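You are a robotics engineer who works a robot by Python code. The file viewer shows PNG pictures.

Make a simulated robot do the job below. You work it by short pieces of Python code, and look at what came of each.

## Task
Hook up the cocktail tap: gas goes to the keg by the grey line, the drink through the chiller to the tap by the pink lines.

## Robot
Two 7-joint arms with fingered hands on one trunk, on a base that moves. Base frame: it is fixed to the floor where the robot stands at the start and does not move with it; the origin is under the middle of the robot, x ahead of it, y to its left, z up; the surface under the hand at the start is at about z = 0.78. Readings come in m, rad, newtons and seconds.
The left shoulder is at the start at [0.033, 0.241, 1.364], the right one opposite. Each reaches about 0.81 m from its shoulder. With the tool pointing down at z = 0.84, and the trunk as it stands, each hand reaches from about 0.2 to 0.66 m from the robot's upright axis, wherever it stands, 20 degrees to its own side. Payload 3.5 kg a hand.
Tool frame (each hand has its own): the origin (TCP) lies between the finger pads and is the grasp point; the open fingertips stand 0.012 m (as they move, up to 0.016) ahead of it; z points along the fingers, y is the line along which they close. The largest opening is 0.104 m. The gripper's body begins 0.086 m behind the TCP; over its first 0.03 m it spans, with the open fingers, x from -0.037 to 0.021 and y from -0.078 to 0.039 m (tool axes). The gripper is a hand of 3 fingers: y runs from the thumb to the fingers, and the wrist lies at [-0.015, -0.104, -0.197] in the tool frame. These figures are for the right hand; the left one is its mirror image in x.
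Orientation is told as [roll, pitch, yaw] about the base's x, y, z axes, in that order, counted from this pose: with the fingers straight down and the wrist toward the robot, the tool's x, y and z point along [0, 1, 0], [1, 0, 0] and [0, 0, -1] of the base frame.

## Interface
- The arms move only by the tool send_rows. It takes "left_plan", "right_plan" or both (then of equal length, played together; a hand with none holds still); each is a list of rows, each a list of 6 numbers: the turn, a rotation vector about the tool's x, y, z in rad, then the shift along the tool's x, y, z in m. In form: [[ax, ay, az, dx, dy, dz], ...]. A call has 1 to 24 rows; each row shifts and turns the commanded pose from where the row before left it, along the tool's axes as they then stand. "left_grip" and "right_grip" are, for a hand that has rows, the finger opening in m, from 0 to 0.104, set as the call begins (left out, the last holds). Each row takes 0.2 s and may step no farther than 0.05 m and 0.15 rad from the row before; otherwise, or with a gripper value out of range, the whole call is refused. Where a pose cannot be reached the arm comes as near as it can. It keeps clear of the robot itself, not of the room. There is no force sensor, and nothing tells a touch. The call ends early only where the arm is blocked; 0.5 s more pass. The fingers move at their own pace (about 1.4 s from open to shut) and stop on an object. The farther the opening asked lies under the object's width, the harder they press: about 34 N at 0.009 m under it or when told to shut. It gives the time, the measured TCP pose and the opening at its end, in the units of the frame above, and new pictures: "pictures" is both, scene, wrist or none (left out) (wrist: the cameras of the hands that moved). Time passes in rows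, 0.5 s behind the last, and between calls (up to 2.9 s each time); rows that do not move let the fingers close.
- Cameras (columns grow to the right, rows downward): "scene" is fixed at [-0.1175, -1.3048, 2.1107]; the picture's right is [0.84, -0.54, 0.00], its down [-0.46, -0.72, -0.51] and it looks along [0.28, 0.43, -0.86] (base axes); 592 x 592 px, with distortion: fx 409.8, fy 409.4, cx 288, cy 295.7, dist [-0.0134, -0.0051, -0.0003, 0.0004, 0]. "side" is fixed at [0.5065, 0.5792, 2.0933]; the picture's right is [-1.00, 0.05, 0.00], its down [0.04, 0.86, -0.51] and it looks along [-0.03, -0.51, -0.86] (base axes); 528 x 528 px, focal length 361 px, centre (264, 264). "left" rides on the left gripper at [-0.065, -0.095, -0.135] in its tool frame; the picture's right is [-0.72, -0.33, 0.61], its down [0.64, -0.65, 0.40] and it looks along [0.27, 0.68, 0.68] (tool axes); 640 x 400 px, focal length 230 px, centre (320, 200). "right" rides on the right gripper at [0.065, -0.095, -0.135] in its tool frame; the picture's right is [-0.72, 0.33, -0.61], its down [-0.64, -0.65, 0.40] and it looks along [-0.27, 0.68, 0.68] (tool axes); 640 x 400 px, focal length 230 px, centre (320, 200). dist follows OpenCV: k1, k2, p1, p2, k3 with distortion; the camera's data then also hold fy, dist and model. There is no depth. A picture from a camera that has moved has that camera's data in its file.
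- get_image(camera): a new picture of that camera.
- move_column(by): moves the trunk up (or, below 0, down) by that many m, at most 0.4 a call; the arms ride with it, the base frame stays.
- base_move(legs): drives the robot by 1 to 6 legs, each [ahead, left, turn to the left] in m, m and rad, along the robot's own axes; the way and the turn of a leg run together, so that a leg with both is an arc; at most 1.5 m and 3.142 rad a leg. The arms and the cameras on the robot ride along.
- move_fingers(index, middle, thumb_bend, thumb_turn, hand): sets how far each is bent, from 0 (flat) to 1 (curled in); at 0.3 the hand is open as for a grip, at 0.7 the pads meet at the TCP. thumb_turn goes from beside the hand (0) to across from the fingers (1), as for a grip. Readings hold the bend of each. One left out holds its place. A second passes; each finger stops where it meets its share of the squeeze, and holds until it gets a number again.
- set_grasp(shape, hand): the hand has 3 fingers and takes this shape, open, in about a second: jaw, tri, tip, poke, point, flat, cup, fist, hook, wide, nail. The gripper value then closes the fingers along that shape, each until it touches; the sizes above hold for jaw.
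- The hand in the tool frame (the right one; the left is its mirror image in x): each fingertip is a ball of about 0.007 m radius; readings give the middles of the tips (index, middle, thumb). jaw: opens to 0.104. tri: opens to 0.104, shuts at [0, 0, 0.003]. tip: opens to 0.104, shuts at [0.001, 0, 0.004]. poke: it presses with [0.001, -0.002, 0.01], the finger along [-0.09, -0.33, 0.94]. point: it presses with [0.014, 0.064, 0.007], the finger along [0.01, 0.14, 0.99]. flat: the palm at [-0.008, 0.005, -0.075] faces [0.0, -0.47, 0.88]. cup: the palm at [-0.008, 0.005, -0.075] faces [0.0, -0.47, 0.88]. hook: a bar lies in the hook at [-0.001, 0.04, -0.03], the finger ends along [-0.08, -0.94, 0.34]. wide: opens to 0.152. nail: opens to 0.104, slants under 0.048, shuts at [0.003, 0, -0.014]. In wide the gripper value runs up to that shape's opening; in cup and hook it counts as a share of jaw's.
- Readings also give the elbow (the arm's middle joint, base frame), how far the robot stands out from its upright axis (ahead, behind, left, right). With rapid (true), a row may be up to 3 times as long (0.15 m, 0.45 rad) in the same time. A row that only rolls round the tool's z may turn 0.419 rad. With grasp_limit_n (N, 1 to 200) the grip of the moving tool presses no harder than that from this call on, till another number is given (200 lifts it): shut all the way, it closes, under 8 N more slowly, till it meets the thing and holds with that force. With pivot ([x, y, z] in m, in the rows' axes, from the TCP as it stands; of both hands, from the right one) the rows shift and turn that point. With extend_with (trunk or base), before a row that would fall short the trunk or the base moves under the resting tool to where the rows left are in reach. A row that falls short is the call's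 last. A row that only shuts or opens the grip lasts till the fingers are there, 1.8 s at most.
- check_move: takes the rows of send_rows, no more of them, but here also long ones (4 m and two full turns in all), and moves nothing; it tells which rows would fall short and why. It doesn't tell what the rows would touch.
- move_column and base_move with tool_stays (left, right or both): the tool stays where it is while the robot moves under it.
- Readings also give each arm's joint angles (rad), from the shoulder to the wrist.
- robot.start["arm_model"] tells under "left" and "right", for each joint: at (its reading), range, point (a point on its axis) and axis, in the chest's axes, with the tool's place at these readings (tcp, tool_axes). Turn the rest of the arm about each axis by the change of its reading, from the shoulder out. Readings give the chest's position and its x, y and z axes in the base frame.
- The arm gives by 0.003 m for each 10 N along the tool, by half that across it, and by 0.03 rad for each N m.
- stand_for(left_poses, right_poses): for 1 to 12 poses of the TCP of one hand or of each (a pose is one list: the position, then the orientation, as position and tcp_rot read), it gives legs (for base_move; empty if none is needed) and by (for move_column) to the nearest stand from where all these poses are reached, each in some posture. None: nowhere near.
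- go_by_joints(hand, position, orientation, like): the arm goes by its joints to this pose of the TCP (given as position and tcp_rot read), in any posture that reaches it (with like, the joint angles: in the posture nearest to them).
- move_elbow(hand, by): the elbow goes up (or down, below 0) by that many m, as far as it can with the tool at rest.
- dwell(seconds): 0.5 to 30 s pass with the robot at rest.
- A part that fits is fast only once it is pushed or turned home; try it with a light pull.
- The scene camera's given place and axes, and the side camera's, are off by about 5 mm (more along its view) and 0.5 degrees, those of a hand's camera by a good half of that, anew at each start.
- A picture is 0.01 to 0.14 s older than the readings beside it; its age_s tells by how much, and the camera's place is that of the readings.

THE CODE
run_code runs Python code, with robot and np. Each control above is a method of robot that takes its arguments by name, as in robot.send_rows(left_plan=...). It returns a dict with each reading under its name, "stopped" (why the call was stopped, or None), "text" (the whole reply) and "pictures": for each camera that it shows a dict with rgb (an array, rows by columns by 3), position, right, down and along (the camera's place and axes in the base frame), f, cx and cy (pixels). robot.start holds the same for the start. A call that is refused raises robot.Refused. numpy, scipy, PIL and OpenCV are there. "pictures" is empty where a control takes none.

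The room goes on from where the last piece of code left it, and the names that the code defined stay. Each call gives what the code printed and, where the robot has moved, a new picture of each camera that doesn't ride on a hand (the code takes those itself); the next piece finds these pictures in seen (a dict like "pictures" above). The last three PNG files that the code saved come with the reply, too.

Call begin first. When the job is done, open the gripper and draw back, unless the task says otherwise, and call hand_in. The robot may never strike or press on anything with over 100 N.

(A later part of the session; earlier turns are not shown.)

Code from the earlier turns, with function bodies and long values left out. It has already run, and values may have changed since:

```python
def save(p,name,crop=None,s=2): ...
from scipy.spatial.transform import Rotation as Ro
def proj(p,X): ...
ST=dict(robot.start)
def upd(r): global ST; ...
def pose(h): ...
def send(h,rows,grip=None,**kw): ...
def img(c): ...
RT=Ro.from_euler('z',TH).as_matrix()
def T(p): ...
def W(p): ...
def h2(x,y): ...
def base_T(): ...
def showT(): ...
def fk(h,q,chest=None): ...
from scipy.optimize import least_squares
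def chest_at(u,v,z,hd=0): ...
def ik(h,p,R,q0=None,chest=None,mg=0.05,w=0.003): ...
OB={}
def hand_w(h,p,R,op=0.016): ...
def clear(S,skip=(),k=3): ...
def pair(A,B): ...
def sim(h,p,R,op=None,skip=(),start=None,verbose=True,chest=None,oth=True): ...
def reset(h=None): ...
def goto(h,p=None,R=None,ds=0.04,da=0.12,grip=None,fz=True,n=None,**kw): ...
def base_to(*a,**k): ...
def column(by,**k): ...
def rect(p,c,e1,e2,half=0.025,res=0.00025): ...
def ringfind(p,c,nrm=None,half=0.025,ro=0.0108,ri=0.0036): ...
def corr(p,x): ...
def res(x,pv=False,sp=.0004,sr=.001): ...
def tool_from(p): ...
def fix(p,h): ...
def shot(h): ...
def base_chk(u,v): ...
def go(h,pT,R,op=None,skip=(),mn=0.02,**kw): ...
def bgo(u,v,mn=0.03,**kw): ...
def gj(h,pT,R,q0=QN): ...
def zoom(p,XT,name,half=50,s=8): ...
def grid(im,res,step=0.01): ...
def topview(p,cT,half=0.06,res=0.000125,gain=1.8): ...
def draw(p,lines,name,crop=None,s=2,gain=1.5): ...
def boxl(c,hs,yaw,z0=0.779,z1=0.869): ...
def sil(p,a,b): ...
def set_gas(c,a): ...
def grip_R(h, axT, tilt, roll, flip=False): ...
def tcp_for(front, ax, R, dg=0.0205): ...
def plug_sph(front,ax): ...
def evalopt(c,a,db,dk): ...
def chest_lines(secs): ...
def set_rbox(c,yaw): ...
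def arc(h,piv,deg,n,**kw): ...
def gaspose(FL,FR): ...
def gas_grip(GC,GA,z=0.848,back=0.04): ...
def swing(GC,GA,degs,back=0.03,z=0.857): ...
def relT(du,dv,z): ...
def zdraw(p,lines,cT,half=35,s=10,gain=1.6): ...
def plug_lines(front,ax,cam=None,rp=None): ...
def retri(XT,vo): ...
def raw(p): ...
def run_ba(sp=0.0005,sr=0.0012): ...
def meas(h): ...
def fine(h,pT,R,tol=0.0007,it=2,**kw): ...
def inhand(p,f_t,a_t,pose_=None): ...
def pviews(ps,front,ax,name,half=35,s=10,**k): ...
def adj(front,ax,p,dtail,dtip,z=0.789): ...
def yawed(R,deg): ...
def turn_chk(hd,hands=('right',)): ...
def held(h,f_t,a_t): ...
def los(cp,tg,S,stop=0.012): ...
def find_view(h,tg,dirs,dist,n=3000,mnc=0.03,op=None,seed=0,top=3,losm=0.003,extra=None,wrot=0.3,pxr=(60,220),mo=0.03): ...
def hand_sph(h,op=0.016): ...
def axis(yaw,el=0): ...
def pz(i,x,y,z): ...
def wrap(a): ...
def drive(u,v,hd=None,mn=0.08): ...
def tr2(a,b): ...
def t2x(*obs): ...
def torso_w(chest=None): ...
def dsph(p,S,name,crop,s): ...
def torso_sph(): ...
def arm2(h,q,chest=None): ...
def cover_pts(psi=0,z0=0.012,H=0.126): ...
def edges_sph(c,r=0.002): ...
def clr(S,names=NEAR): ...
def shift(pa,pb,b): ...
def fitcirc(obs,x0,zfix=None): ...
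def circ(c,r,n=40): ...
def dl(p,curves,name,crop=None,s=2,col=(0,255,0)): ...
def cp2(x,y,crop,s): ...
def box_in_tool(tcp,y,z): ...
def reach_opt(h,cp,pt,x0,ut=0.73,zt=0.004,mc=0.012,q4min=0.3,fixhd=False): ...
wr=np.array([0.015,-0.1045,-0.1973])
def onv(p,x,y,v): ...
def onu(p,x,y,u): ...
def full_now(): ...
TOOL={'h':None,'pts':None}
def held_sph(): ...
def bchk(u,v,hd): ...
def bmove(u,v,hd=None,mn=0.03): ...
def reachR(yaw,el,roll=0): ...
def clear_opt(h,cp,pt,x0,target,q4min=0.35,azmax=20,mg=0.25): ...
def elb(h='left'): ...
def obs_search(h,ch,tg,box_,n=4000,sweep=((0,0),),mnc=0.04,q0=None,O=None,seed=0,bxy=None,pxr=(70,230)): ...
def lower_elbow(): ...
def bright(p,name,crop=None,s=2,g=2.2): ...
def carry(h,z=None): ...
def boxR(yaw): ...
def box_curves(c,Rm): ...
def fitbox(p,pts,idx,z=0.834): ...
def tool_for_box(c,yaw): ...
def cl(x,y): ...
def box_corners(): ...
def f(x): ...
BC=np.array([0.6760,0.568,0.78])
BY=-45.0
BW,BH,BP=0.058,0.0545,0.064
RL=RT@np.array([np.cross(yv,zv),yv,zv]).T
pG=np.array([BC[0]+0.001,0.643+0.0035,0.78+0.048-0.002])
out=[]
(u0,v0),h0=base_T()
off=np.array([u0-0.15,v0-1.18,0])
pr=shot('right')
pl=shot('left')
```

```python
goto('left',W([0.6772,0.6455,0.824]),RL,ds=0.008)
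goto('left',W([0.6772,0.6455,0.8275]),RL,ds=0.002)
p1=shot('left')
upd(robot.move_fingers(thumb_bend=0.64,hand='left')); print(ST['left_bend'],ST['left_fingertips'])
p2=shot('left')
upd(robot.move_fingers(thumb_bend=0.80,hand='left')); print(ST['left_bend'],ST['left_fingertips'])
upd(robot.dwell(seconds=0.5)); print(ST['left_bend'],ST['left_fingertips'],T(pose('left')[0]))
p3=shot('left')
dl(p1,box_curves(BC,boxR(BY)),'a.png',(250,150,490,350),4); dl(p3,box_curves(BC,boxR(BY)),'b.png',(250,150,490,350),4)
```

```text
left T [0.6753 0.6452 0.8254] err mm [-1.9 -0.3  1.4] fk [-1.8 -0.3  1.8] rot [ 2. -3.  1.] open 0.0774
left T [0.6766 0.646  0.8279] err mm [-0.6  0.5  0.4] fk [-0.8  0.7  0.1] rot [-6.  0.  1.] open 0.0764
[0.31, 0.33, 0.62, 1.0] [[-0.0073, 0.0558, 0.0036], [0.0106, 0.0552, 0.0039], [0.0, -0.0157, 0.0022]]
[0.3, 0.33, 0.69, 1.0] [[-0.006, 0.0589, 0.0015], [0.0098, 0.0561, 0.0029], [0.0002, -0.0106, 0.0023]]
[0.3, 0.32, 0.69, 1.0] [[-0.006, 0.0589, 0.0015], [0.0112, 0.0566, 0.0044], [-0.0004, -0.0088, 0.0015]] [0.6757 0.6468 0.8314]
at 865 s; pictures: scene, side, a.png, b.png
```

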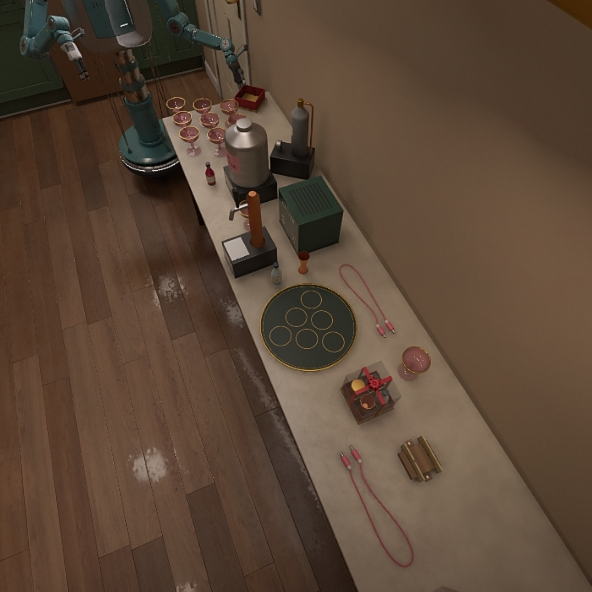

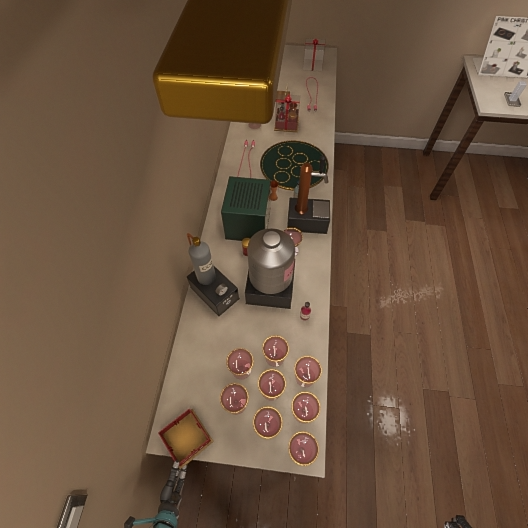

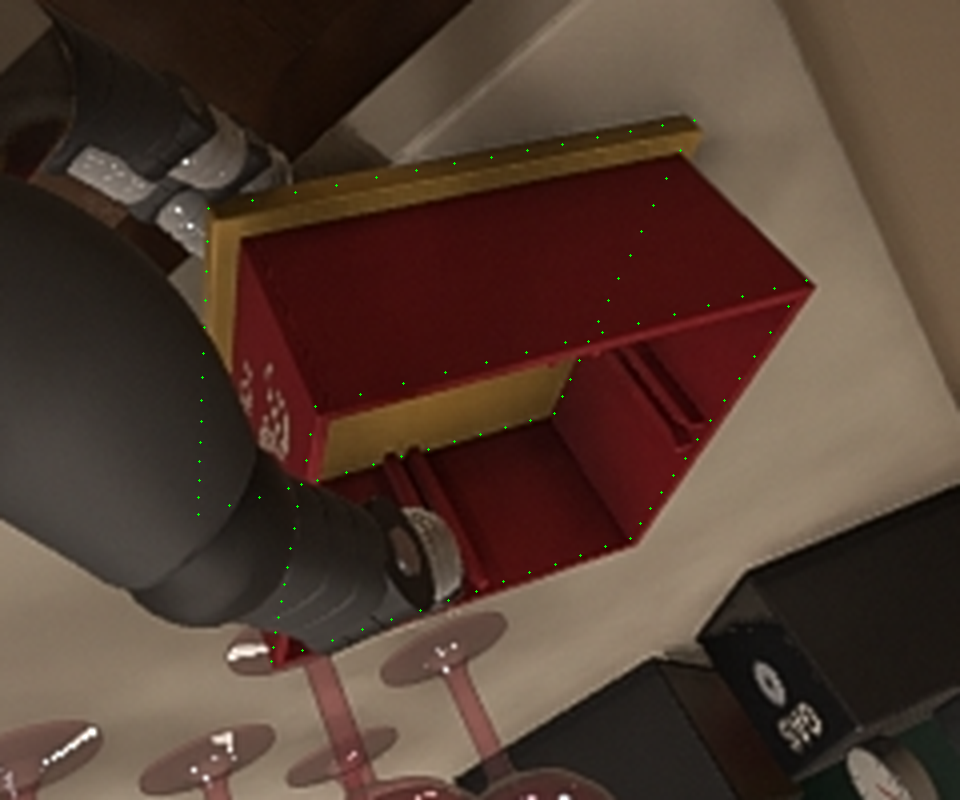

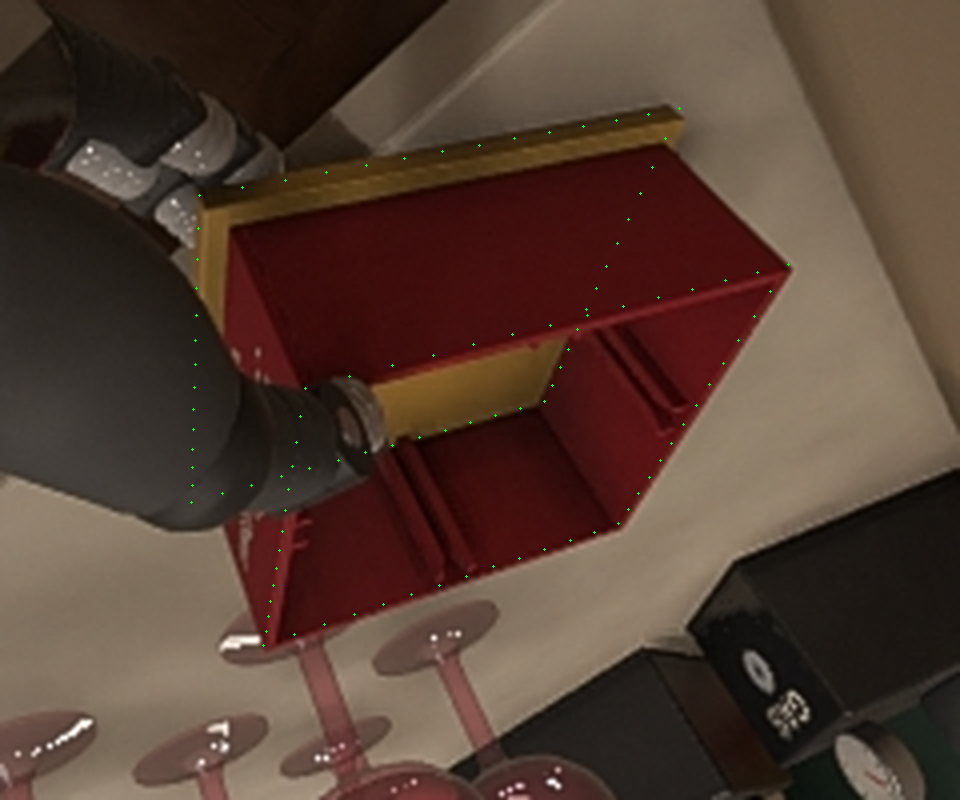

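```python
goto('left',W([0.6772,0.6455,0.836]),RL,ds=0.002,fz=False); print(ST['left_bend'],ST['left_fingertips'])
p4=shot('left')
goto('left',W([0.6772,0.6455,0.846]),RL,ds=0.003,fz=False); print(ST['left_bend'],ST['left_fingertips'])
upd(robot.dwell(seconds=1.0))
p5=shot('left')
t,R=p3['tool']; LIH=(R.T@(W(BC)-t), R.T@RT@boxR(BY)); print(LIH)
def ih_curves(p,ih,h=None):
    t,R=p['tool'] if h is None else p['oth']; return box_curves(T(t+R@ih[0]),RT.T@R@ih[1])
dl(p4,ih_curves(p4,LIH),'a.png',(250,150,490,350),4); dl(p5,ih_curves(p5,LIH),'b.png',(250,150,490,350),4)
```

```text
left T [0.6775 0.6459 0.8347] err mm [ 0.3  0.4 -1.3] fk [ 0.6 -0.2 -1.9] rot [ 3. -0.  0.] open 0.0528
[0.31, 0.32, 0.68, 1.0] [[-0.006, 0.0589, 0.0015], [0.0112, 0.0566, 0.0044], [-0.0001, -0.0086, 0.0029]]
left T [0.6766 0.6469 0.845 ] err mm [-0.6  1.4 -1. ] fk [-0.   0.1 -0.9] rot [3. 6. 1.] open 0.0529
[0.31, 0.32, 0.68, 1.0] [[-0.006, 0.0585, 0.0022], [0.0121, 0.0565, 0.0038], [-0.001, -0.0087, 0.0009]]
(array([0.001 , 0.0526, 0.0774]), array([[-0.7064, -0.7078, -0.0045],
       [ 0.012 , -0.0057, -0.9999],
       [ 0.7077, -0.7064,  0.0125]]))
at 868 s; pictures: scene, side, a.png, b.png
```

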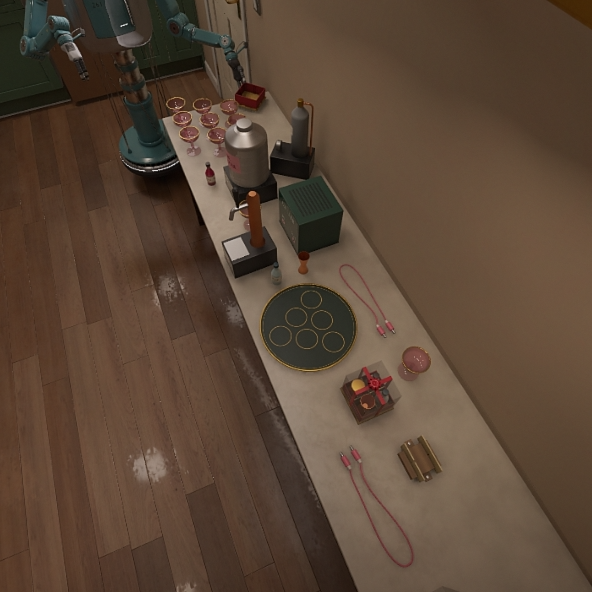

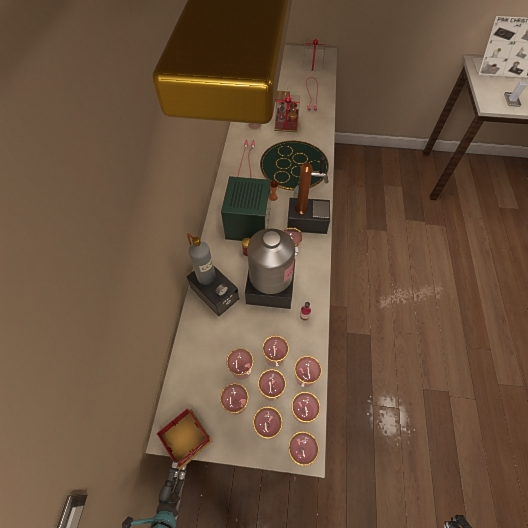

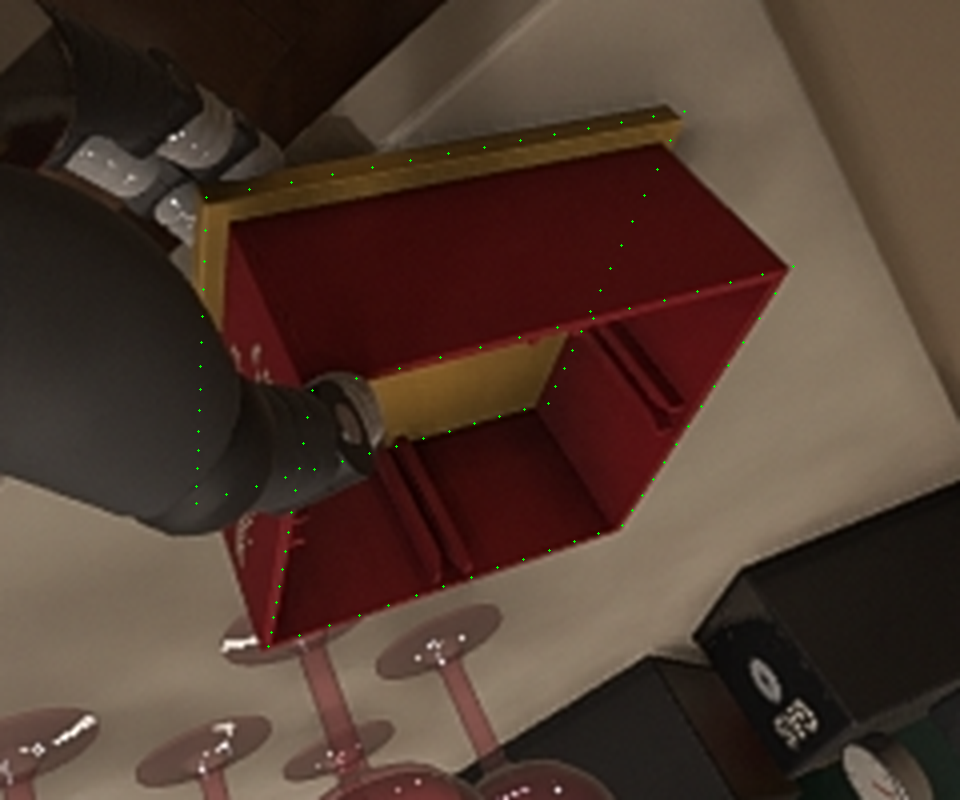

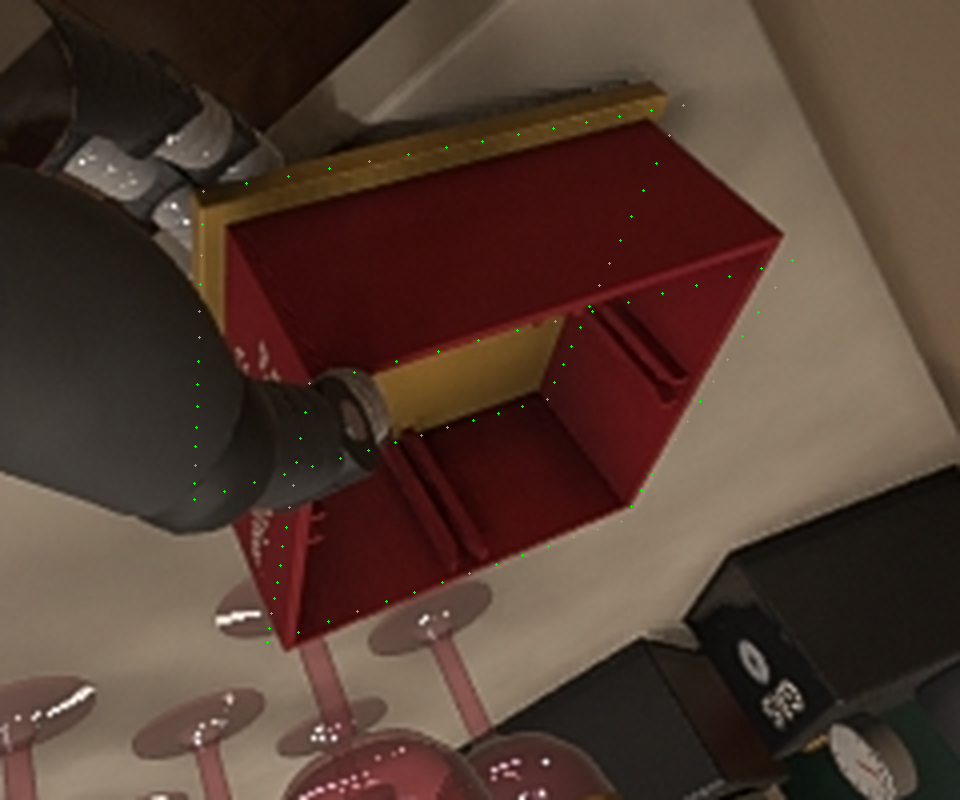

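```python
goto('left',W([0.6772,0.640,0.866]),RL,ds=0.004,fz=False); print(ST['left_bend'],ST['left_fingertips'])
p6=shot('left')
upd(robot.dwell(seconds=4.0)); print(ST['left_bend'],ST['left_fingertips'])
p7=shot('left')
dl(p6,ih_curves(p6,LIH),'a.png',(250,150,490,350),4); dl(p7,ih_curves(p7,LIH),'b.png',(250,150,490,350),4)
```

```text
left T [0.675  0.6412 0.8642] err mm [-2.2  1.2 -1.8] fk [ 0.1  0.7 -0.8] rot [1. 6. 2.] open 0.0529
[0.31, 0.32, 0.68, 1.0] [[-0.006, 0.0585, 0.0022], [0.0121, 0.0565, 0.0038], [-0.001, -0.0087, 0.0009]]
[0.31, 0.32, 0.68, 1.0] [[-0.006, 0.0585, 0.0022], [0.0121, 0.0565, 0.0038], [-0.001, -0.0087, 0.0009]]
at 874 s; pictures: scene, side, a.png, b.png
```

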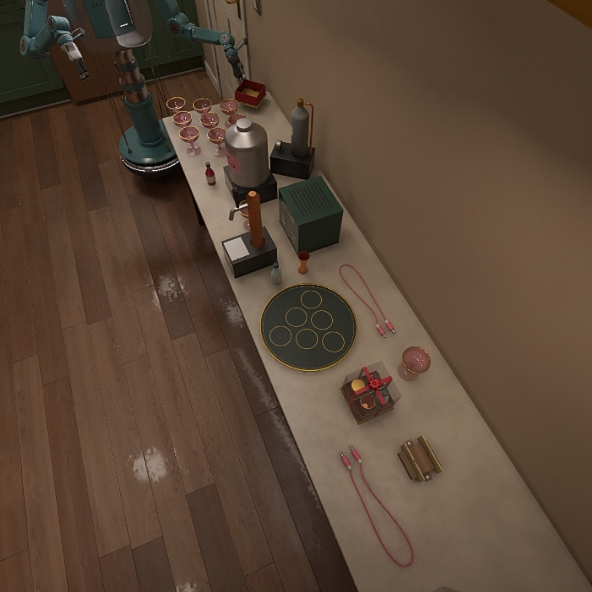

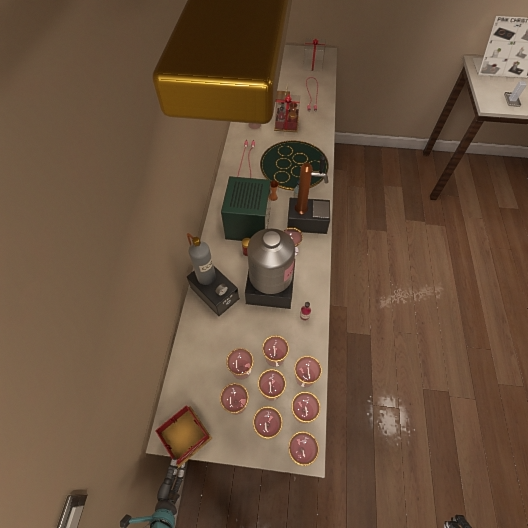

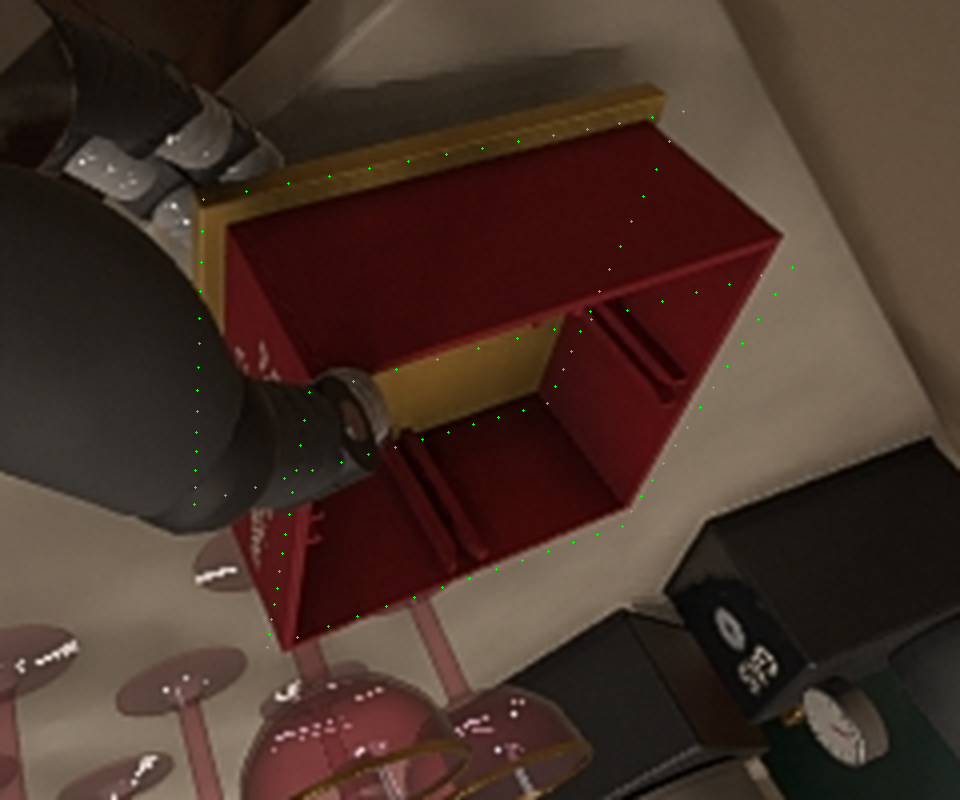

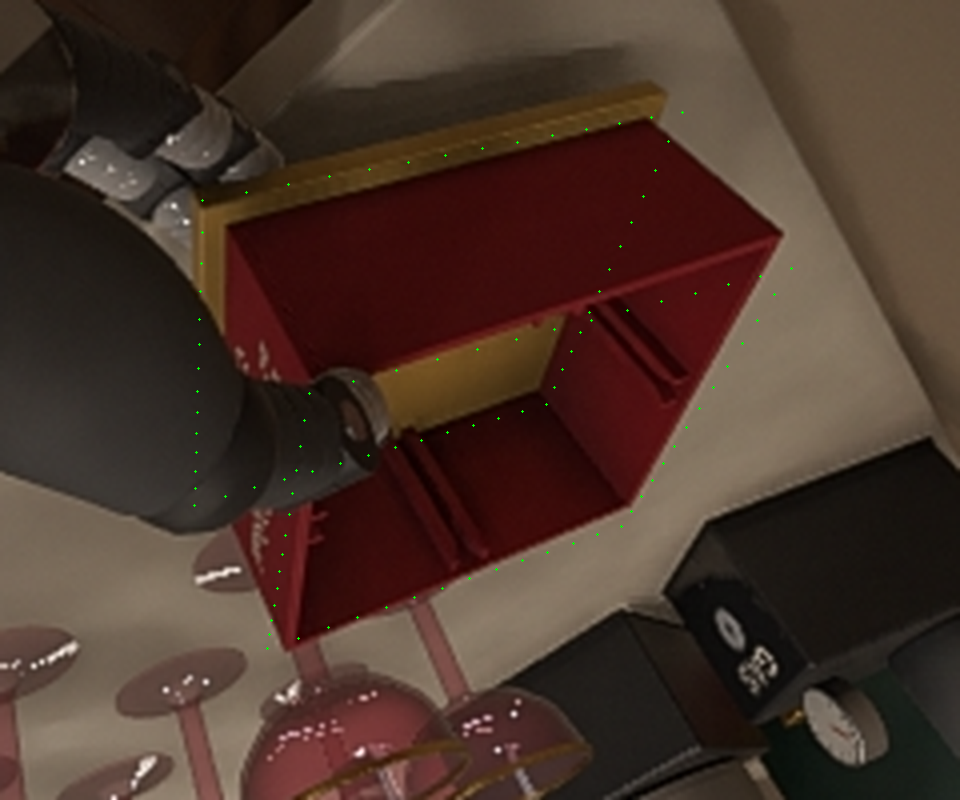

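```python
BPTS=dict(rA=[BW,BW,BH],rF=[BW,-BW,BH],rB=[-BW,-BW,BH],rN=[-BW,BW,BH],pA=[BP,BP,0.006],pN=[-BP,BP,0.006],wA=[BW,BW,0.006],wN=[-BW,BW,0.006],fF=[BW-0.003,-BW+0.003,0.006],pA0=[BP,BP,0],pN0=[-BP,BP,0],pB=[-BP,-BP,0.006],pB0=[-BP,-BP,0],pF0=[BP,-BP,0],pF=[BP,-BP,0.006])
def fit_ih(p,picks,ih,crop=(250,150),s=4,extra=None):
    t,R=tool_from(p)
    def f(x):
        Rm=Ro.from_rotvec(x[3:]).as_matrix()@ih[1]; o=ih[0]+x[:3]; r=[]
        for k,(a,b) in picks.items(): r+=list(proj(p,t+R@(o+Rm@BPTS[k]))-h2(*cp2(a,b,crop,s)))
        if extra:
            p2,pk2=extra; t2,R2=p['tool']
            for k,(a,b) in pk2.items(): r+=list(proj(p2,t2+R2@(o+Rm@BPTS[k]))-h2(a,b))
        g=o+Rm@np.array([-0.053,0.053,0.0]); r.append((g[1]-0.0515)/0.002)
        return r
    s_=least_squares(f,np.zeros(6)); x=s_.x; Rm=Ro.from_rotvec(x[3:]).as_matrix()@ih[1]; o=ih[0]+x[:3]
    tip=o+Rm@BPTS['pF0']; print('res',s_.fun.round(1),'drot deg',np.degrees(x[3:]).round(1),'tip',tip.round(4),'reach',np.linalg.norm(tip-wr).round(4))
    TOOL.update(h='left',pts=edges_sph(box_corners()@Rm.T+o,0.003))
    return (o,Rm)
LIH=fit_ih(p7,dict(rA=(783,234),rF=(631,504),rB=(289,651),pA=(667,93),pN=(202,209),wA=(648,119),wN=(227,228),fF=(540,393)),LIH)
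del OB['rbox']
reset(); goto('left',W([0.66,0.67,0.90]),RL,ds=0.01)
bmove(0.02,1.45)
def gq(h,q):
    p,R,_,_=fk(h,q); gj(h,T(p),R,np.array(q,float))
gq('left',[0.45,0.25,0.4,1.0,0.3,-0.3,2.0])
p8=shot('left'); dl(p8,ih_curves(p8,LIH),'a.png',(250,150,490,350),4); showT(); print(ST['left_fingertips'])
```

```text
res [ 0.1  0.9  0.8  1.   0.5  0.3  0.3  0.4 -0.1  0.2 -1.3 -0.3  0.2 -1.1 -0.5 -1.7 -0. ] drot deg [-0.6 -1.9 -3.2] tip [-0.0024  0.0554  0.1695] reach 0.4005
left T [0.6627 0.6715 0.9006] err mm [2.7 1.5 0.6] fk [ 1.5 -0.6  1.4] rot [-3. -6. -7.] open 0.0529
bchk [(0.0597, 'table'), (0.069, 'wall'), (0.0827, 'apron')]
base [0.018  1.4562] -89.8
gj left [ 0.45  0.25  0.4   1.    0.3  -0.3   2.  ] 0.0000
joint path (0.1258, 'dhandle')
None
left T [0.5438 0.8328 0.8832] rpy [-91.2  44.3  -5.4] open 0.0519 q [0.456, 0.227, 0.438, 1.004, 0.312, -0.302, 1.939] elb [0.3443 1.2763 1.0073]
right T [-0.1782  0.9821  1.0153] rpy [ -0.1 -15.  -85. ] open 0.0142 q [0.387, 0.592, -0.417, 2.316, 0.246, -1.477, 0.62] elb [-0.3747  1.3018  1.0326]
base (array([0.0178, 1.4567]), -1.568) chest [0.0218 1.4251 1.271 ] t 879.1
[[-0.0079, 0.0584, 0.0027], [0.0125, 0.0556, 0.0035], [-0.0005, -0.0081, 0.002]]
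at 879 s; pictures: scene, side, a.png
```

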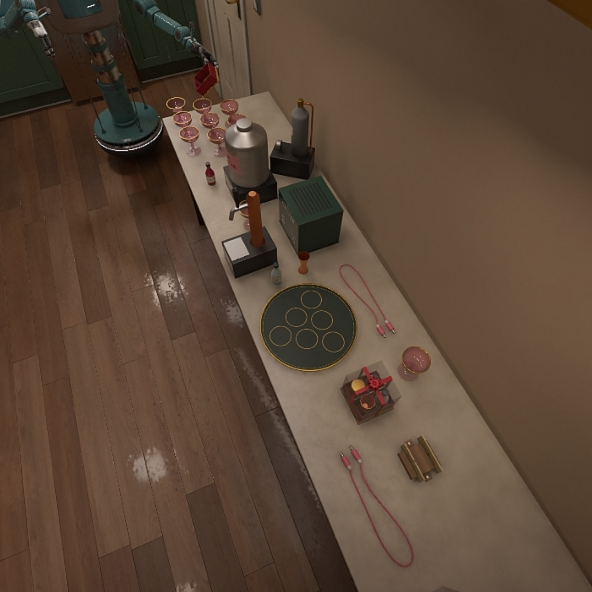

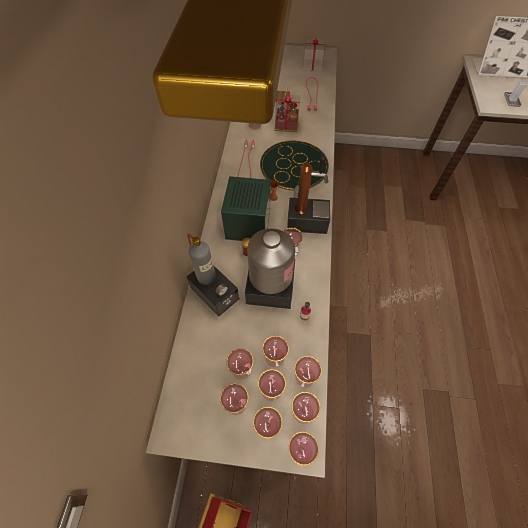

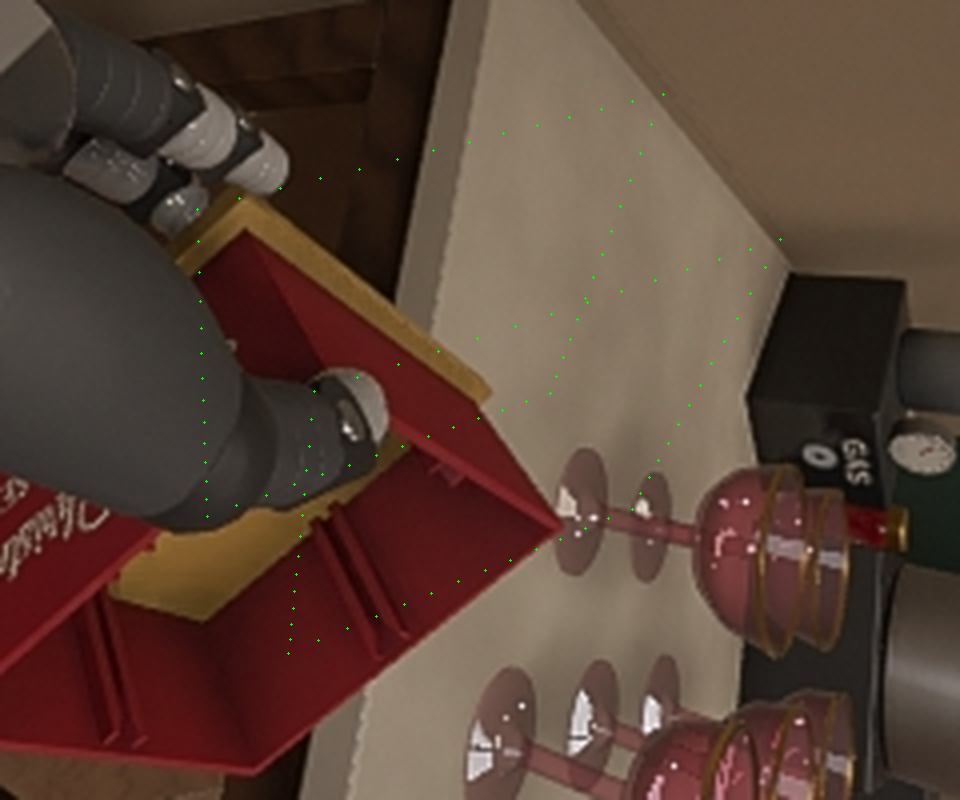

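```python
ih0=(LIH[0].copy(),LIH[1].copy())
piv=np.array([0.006,0.03,0.003]); Ry=Ro.from_euler('y',np.radians(55)).as_matrix()
ih1=(piv+Ry@(ih0[0]-piv),Ry@ih0[1])
LIH=fit_ih(p8,dict(rA=(560,524),rF=(255,773),pA=(492,392),wN=(245,230),wA=(476,404),fF=(205,620),pN0=(236,187)),ih1)
ft=np.array(ST['left_fingertips']); print('tips in box frame',((ft-LIH[0])@LIH[1]).round(4))
p,R=pose('left'); print('gravity in tool',(R.T@[0,0,-1]).round(2),'box centre in tool',(LIH[0]+LIH[1]@[0,0,0.02]).round(3))
dl(p8,ih_curves(p8,LIH),'a.png',(180,150,420,400),4)
print(ST['left_bend'],ST['left_opening'])
```

```text
res [ 0.6  1.1  0.5  0.3  0.1  0.5 -0.3  0.1 -1.6 -1.   0.3 -0.7  0.4 -0.4  0.3] drot deg [ 6.1 -4.5 -4.8] tip [0.1324 0.0343 0.1172] reach 0.3633
tips in box frame [[-0.0604  0.0697 -0.0042]
 [-0.0582  0.0492 -0.0036]
 [-0.057   0.0558  0.0611]]
gravity in tool [ 0.72  0.7  -0.01] box centre in tool [0.063 0.024 0.057]
[0.32, 0.32, 0.69, 1.0] 0.0519
at 879 s; pictures: a.png
```

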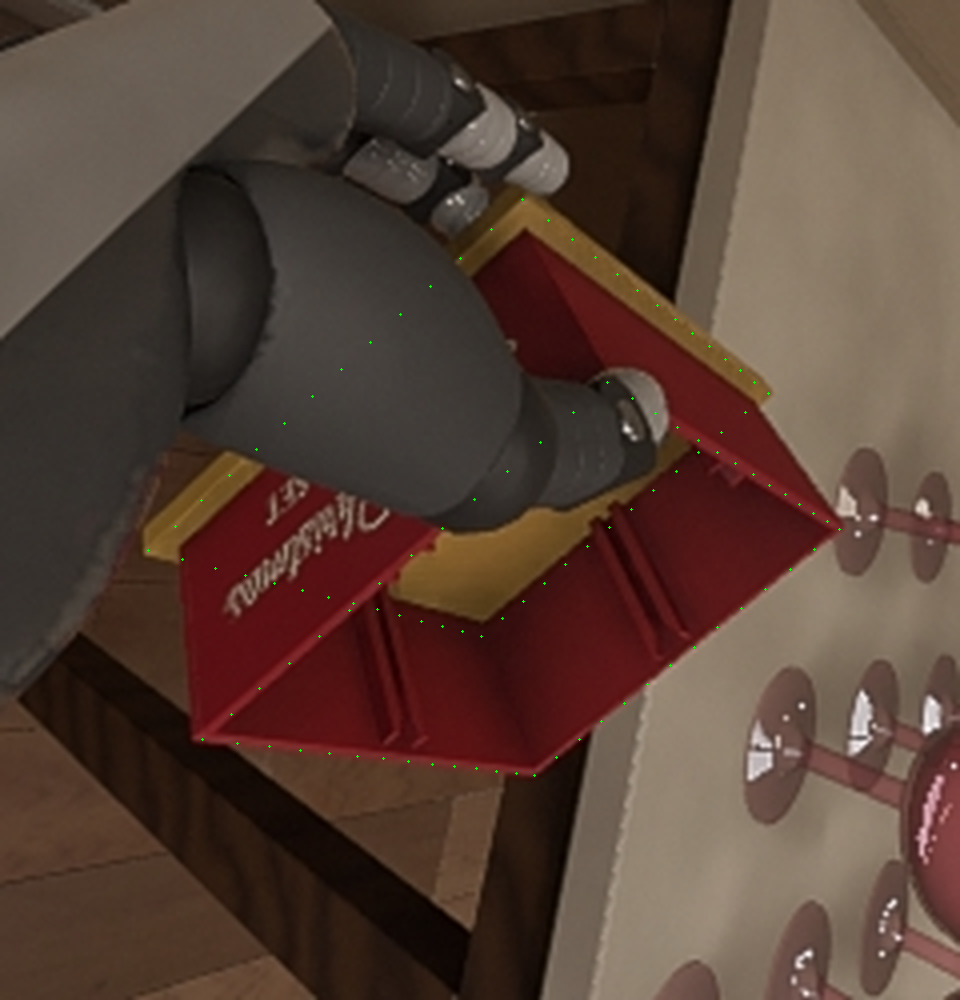

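```python
reset()
p,R=pose('left'); g_=np.array([0.62,0.12,0.77]); g_/=np.linalg.norm(g_)
a=R@g_; dn=np.array([0,0,-1.]); ax=np.cross(a,dn); an=np.arctan2(np.linalg.norm(ax),a@dn); print(np.degrees(an))
Rh=Ro.from_rotvec(ax/np.linalg.norm(ax)*an).as_matrix()@R
w0=p+R@wr; ph=w0-Rh@wr; print(T(p),T(ph))
ph=W([0.47,0.90,0.88])
E,c,po,q=sim('left',ph,Rh)
S=TOOL['pts']; print(clear(np.hstack([S[:,:3]@Rh.T+ph,S[:,3:]])))
if E<0.003 and c>0.04:
    goto('left',ph,Rh,ds=0.008,da=0.035)
p9=shot('left'); dl(p9,ih_curves(p9,LIH),'a.png',(180,150,420,400),4); print(ST['left_fingertips'],ST['left_joint angles'])
```

```text
58.766113618431895
[0.5438 0.8328 0.8832] [0.6019 0.9391 0.7868]
sim left ikerr 0.0000 [(0.2235, 'h:table'), (0.2339, 'h:dframe'), (0.2389, 'h:wall'), (0.2461, 'a:dhandle')] other 0.338 q [ 0.48 -0.04  0.32  1.42 -0.77 -1.24  1.9 ]
[(0.2016, 'table'), (0.2235, 'apron'), (0.2752, 'g7')]
left T [0.4698 0.9009 0.8815] err mm [-0.2  0.9  1.5] fk [-1.4  0.   0.3] rot [ 4.  8. -5.] open 0.0517
[[-0.0075, 0.0581, 0.0019], [0.0084, 0.057, 0.0034], [0.0005, -0.0074, 0.002]] [0.442, 0.208, 0.009, 1.428, -0.511, -1.41, 2.119]
at 887 s; pictures: scene, side, a.png
```

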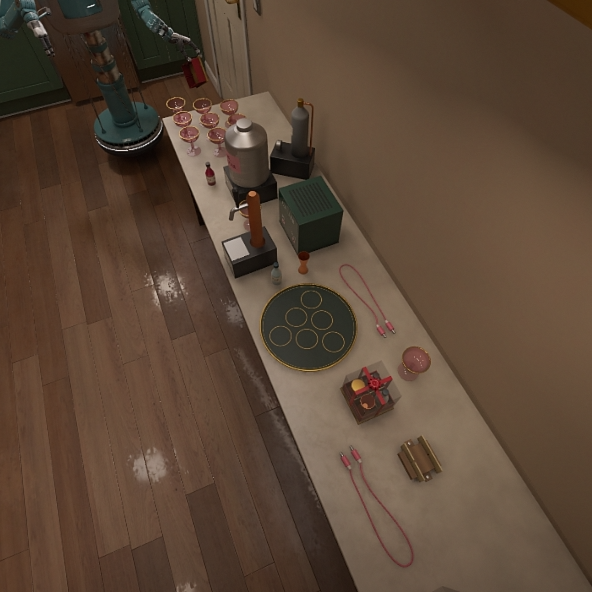

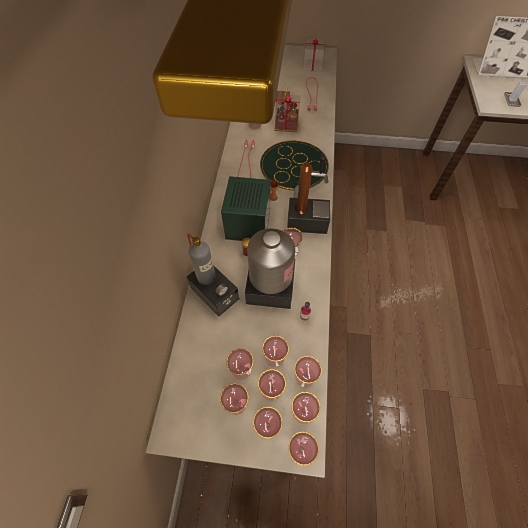

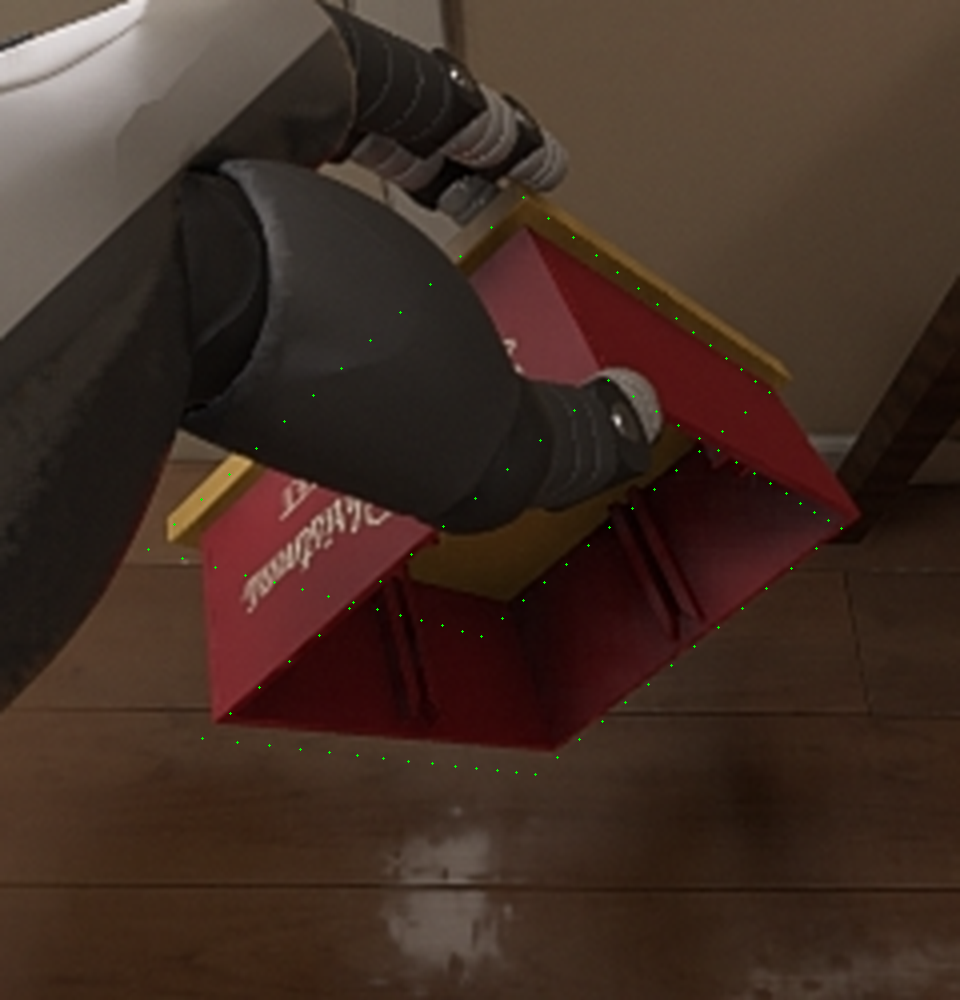

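```python
LIH=fit_ih(p9,dict(rA=(861,513),rF=(554,751),rB=(214,721),pA=(792,378),wN=(527,226),wA=(776,391),fF=(510,602)),LIH,crop=(180,150))
ft=np.array(ST['left_fingertips']); print('tips in box frame',((ft-LIH[0])@LIH[1]).round(4))
print('lowest',held_sph()[:,2].min())
goto('left',W([0.47,0.88,0.88+0.80-held_sph()[:,2].min()]),Rh,ds=0.01)
bmove(0.20,1.10,mn=0.012)
p9=shot('left'); dl(p9,ih_curves(p9,LIH),'a.png',(180,150,420,400),4); print(ST['left_fingertips']); showT()
```

```text
res [ 0.   1.6  0.5  0.8  0.8  0.   0.6  0.5 -0.4 -0.8 -1.4 -1.2 -0.4 -1.  -0. ] drot deg [ 0.5 -3.3  2.3] tip [0.1239 0.0376 0.122 ] reach 0.366
tips in box frame [[-0.0584  0.0668 -0.0055]
 [-0.0567  0.0509 -0.0055]
 [-0.0542  0.055   0.0593]]
lowest 0.7055373867702428
left T [0.4709 0.8791 0.977 ] err mm [ 0.9 -0.9  2.5] fk [ 0.7 -0.   1.2] rot [ 3.  1. -3.] open 0.0471
bchk [(0.0181, 'table'), (0.0411, 'apron'), (0.0687, 'g4')]
base [0.2122 1.1006] -90.2
[[-0.0073, 0.0561, 0.0031], [0.0111, 0.0567, 0.0029], [-0.0009, -0.0073, 0.0011]]
left T [0.6557 0.5194 0.9772] rpy [-38.7   7.   19.2] open 0.0478 q [0.592, 0.23, 0.009, 1.539, -0.49, -1.616, 1.963] elb [0.5206 0.882  1.0271]
right T [0.0062 0.6281 1.0156] rpy [ -0.  -15.  -85.4] open 0.0142 q [0.387, 0.592, -0.415, 2.316, 0.246, -1.477, 0.62] elb [-0.1872  0.9473  1.0352]
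base (array([0.2122, 1.1006]), -1.574) chest [0.2101 1.0696 1.2723] t 891.9
at 892 s; pictures: scene, side, a.png
```

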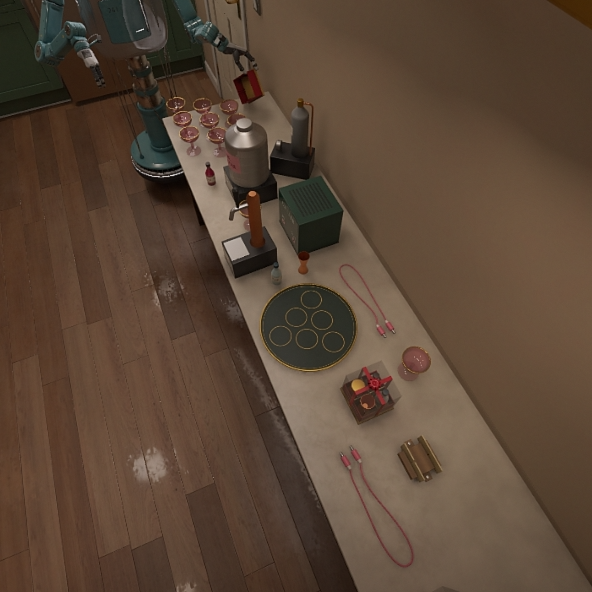

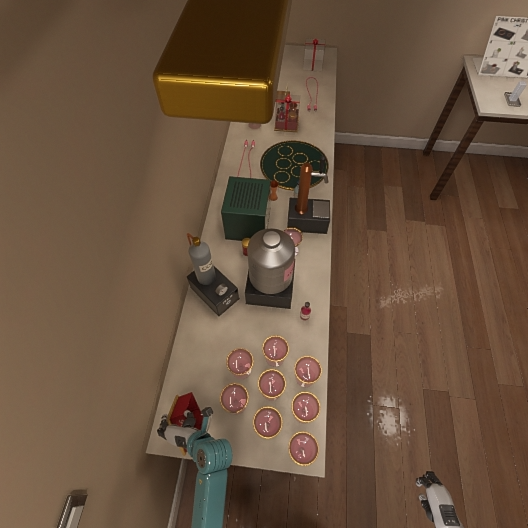

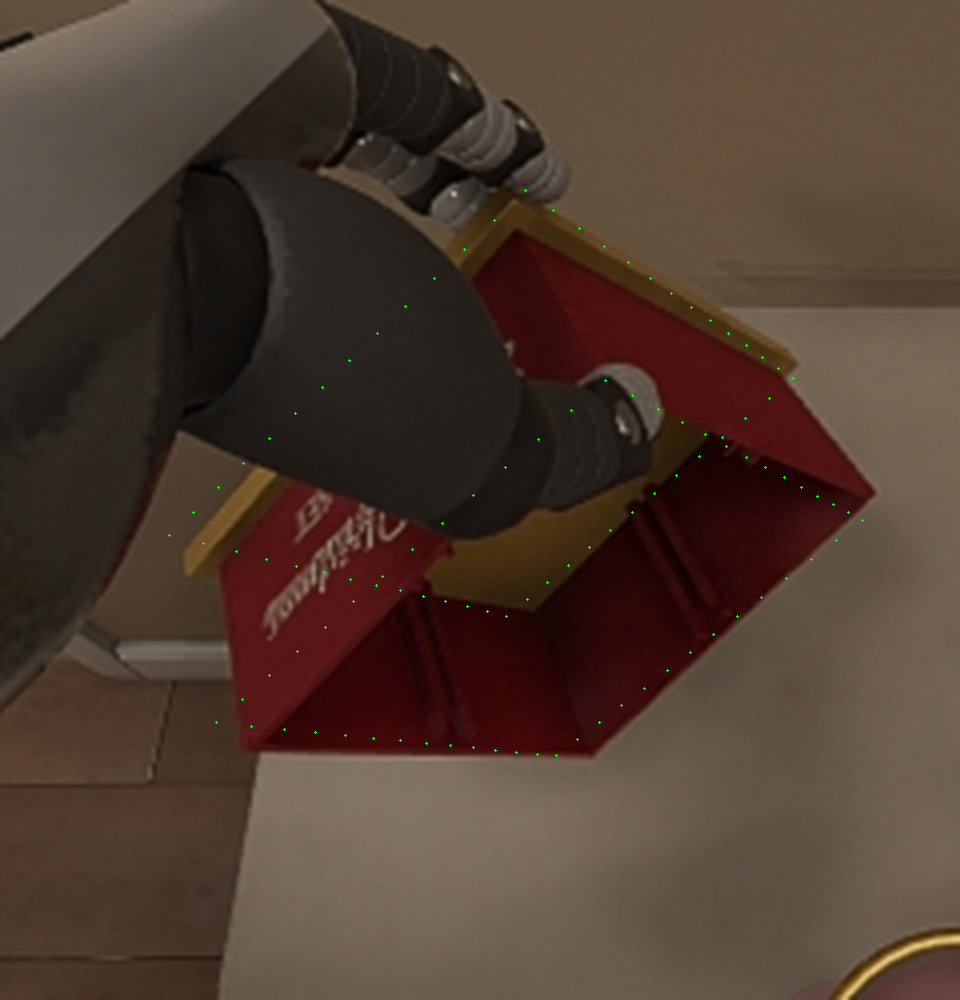

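```python
LIH=fit_ih(p9,dict(rA=(876,491),rF=(594,757),rB=(243,751),pA=(799,362),wN=(516,231),wA=(784,376),fF=(537,610)),LIH,crop=(180,150))
ft=np.array(ST['left_fingertips']); print('tips in box frame',((ft-LIH[0])@LIH[1]).round(4))
def lay_pose(phi,tipT,ih,yaw=-45,diag=None):
    Rb0=boxR(yaw); ax=Rb0@np.array([1,1,0])/2**.5
    Rm=Ro.from_rotvec(ax*np.radians(phi)).as_matrix()@Rb0
    c=np.array(tipT)-Rm@BPTS['pF0']; R=RT@Rm@ih[1].T
    return T(W(c)-R@ih[0]),R
p,R=pose('left'); Rm=RT.T@R@LIH[1]; print('box diag',(Rm@[1,-1,0]/2**.5).round(2),'up',Rm[:,2].round(2),'tip',T(p+R@(LIH[0]+LIH[1]@BPTS['pF0'])))
q=np.array(ST['left_joint angles'])
for phi in (75,60,40,20,0):
    pT_,R_=lay_pose(phi,[0.676,0.478,0.78],LIH); q,e=ik('left',W(pT_),R_,q,mg=0.1)
    print(phi,pT_,T(R_[:,2]).round(2),q.round(2),round(e,4),clear(hand_w('left',W(pT_),R_,0.054)),clear(arm2('left',q))[0])
```

```text
res [ 0.6  1.5  0.2  0.6  1.  -0.   0.6  0.5 -0.7 -0.8 -1.6 -1.  -0.4 -0.8  0. ] drot deg [-0.5 -3.4 -3.5] tip [0.1185 0.0318 0.1283] reach 0.3678
tips in box frame [[-0.0553  0.0696 -0.0024]
 [-0.0565  0.0514 -0.0052]
 [-0.0544  0.0558  0.0598]]
box diag [-0.25 -0.03 -0.97] up [-0.9  -0.37  0.24] tip [0.6613 0.5343 0.8004]
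75 [0.6759 0.4712 0.9574] [ 0.67 -0.14 -0.73] [ 1.27 -0.06  0.9   0.51 -1.56 -1.62  2.9 ] 0.0803 [(0.1014, 'g4'), (0.1329, 'wall'), (0.1337, 'g0')] (0.1555, 'g4')
60 [0.6759 0.5173 0.9531] [ 0.67 -0.32 -0.67] [ 1.19 -0.19  1.02  0.84 -1.57 -1.49  2.9 ] 0.035 [(0.1125, 'g4'), (0.1329, 'wall'), (0.1428, 'table')] (0.1512, 'g4')
40 [0.6759 0.5741 0.9292] [ 0.67 -0.53 -0.52] [ 0.84 -0.3   0.79  1.37 -1.17 -1.4   2.9 ] 0.0102 [(0.1107, 'table'), (0.1329, 'wall'), (0.1334, 'g4')] (0.1519, 'g4')
20 [0.6759 0.6194 0.8873] [ 0.67 -0.68 -0.31] [ 0.46 -0.3   0.7   1.72 -0.68 -1.21  2.9 ] 0.0271 [(0.0619, 'table'), (0.0896, 'apron'), (0.1093, 'legBL')] (0.1858, 'g6')
0 [0.6759 0.6476 0.8325] [ 0.67 -0.74 -0.06] [ 0.21 -0.3   0.78  1.66 -0.21 -0.68  2.9 ] 0.0366 [(0.017, 'table'), (0.0474, 'apron'), (0.0737, 'legBL')] (0.1388, 'table')
at 892 s; pictures: none, as the robot has not moved
```

```python
res=[]
(u0,v0),h0=base_T()
for az in (45,55,65):
    dv=np.array([np.cos(np.radians(az)),np.sin(np.radians(az)),0]); held=np.array([0.705,0.652,0.78]); tip=held-0.181*dv; yaw=az-135
    for (u,v,hd) in [(u0,v0,-90),(0.12,1.1,-90),(0.1,1.05,-90),(0.12,1.1,-75),(0.05,1.0,-80)]:
        ch=chest_at(u,v,1.272,hd); q=np.array(ST['left_joint angles']); E=0; C=(9,''); mq=0; ct=9
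        for phi in (75,60,40,20,0):
            pT_,R_=lay_pose(phi,tip,LIH,yaw); q,e=ik('left',W(pT_),R_,q,ch,mg=0.1); E=max(E,e); mq=max(mq,q[6])
            A=arm2('left',q,ch); C=min(C,clear(hand_w('left',W(pT_),R_,0.054),skip=('table',))[0],clear(A)[0]); ct=min(ct,pair(A[12:],torso_w(ch)[:-2]))
        S=edges_sph(box_corners()@boxR(yaw).T+(tip+held)/2); S[:,:3]=S[:,:3]@RT.T
        print(az,(round(u,2),round(v,2),hd),round(E,4),C,round(mq,2),round(ct,2),q.round(2),clear(S,skip=('table','apron','legBL'))[0])
```

```text
45 (np.float64(0.21), np.float64(1.1), -90) 0.0001 (0.041, 'wall') 2.49 0.09 [ 0.06  0.03  0.78  1.58  0.71 -0.98  2.05] (0.0502, 'g4')
45 (0.12, 1.1, -90) 0.0001 (0.041, 'wall') 2.39 0.14 [ 0.25  0.2   1.    1.27  0.76 -1.09  1.8 ] (0.0502, 'g4')
45 (0.1, 1.05, -90) 0.0001 (0.041, 'wall') 2.29 0.13 [ 0.19  0.2   1.13  1.31  0.81 -1.19  1.71] (0.0502, 'g4')
45 (0.12, 1.1, -75) 0.0002 (0.041, 'wall') 2.57 0.13 [ 0.45  0.16  0.66  1.07  0.69 -0.98  1.82] (0.0502, 'g4')
45 (0.05, 1.0, -80) 0.0001 (0.041, 'wall') 2.23 0.14 [ 0.32  0.3   1.04  1.1   0.8  -1.22  1.59] (0.0502, 'g4')
55 (np.float64(0.21), np.float64(1.1), -90) 0.0001 (0.0464, 'apron') 2.7 0.08 [-0.02  0.04  0.63  1.64  0.52 -0.8   2.42] (0.0491, 'g4')
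55 (0.12, 1.1, -90) 0.0002 (0.0464, 'apron') 2.61 0.14 [ 0.17  0.16  0.89  1.37  0.68 -0.92  2.08] (0.0491, 'g4')
55 (0.1, 1.05, -90) 0.0001 (0.0464, 'apron') 2.46 0.13 [ 0.14  0.13  1.05  1.42  0.75 -1.03  1.94] (0.0491, 'g4')
55 (0.12, 1.1, -75) 0.026 (0.0464, 'apron') 2.81 0.13 [ 0.36  0.15  0.51  1.18  0.6  -0.81  2.15] (0.0491, 'g4')
55 (0.05, 1.0, -80) 0.0001 (0.0464, 'apron') 2.41 0.14 [ 0.26  0.21  0.99  1.25  0.75 -1.08  1.81] (0.0491, 'g4')
65 (np.float64(0.21), np.float64(1.1), -90) 0.0107 (0.045, 'apron') 2.9 0.03 [ 0.19 -0.23  0.89  1.67  0.29 -0.82  2.29] (0.0627, 'g4')
65 (0.12, 1.1, -90) 0.0155 (0.045, 'apron') 2.89 0.14 [ 0.08  0.18  0.7   1.44  0.5  -0.74  2.51] (0.0627, 'g4')
65 (0.1, 1.05, -90) 0.0002 (0.045, 'apron') 2.69 0.13 [ 0.05  0.12  0.9   1.5   0.62 -0.84  2.28] (0.0627, 'g4')
65 (0.12, 1.1, -75) 0.0616 (0.045, 'apron') 2.9 0.09 [ 0.46 -0.06  0.75  1.24  0.3  -0.78  2.17] (0.0627, 'g4')
65 (0.05, 1.0, -80) 0.0002 (0.045, 'apron') 2.65 0.14 [ 0.19  0.17  0.86  1.35  0.67 -0.9   2.1 ] (0.0627, 'g4')
at 892 s; pictures: none, as the robot has not moved
```

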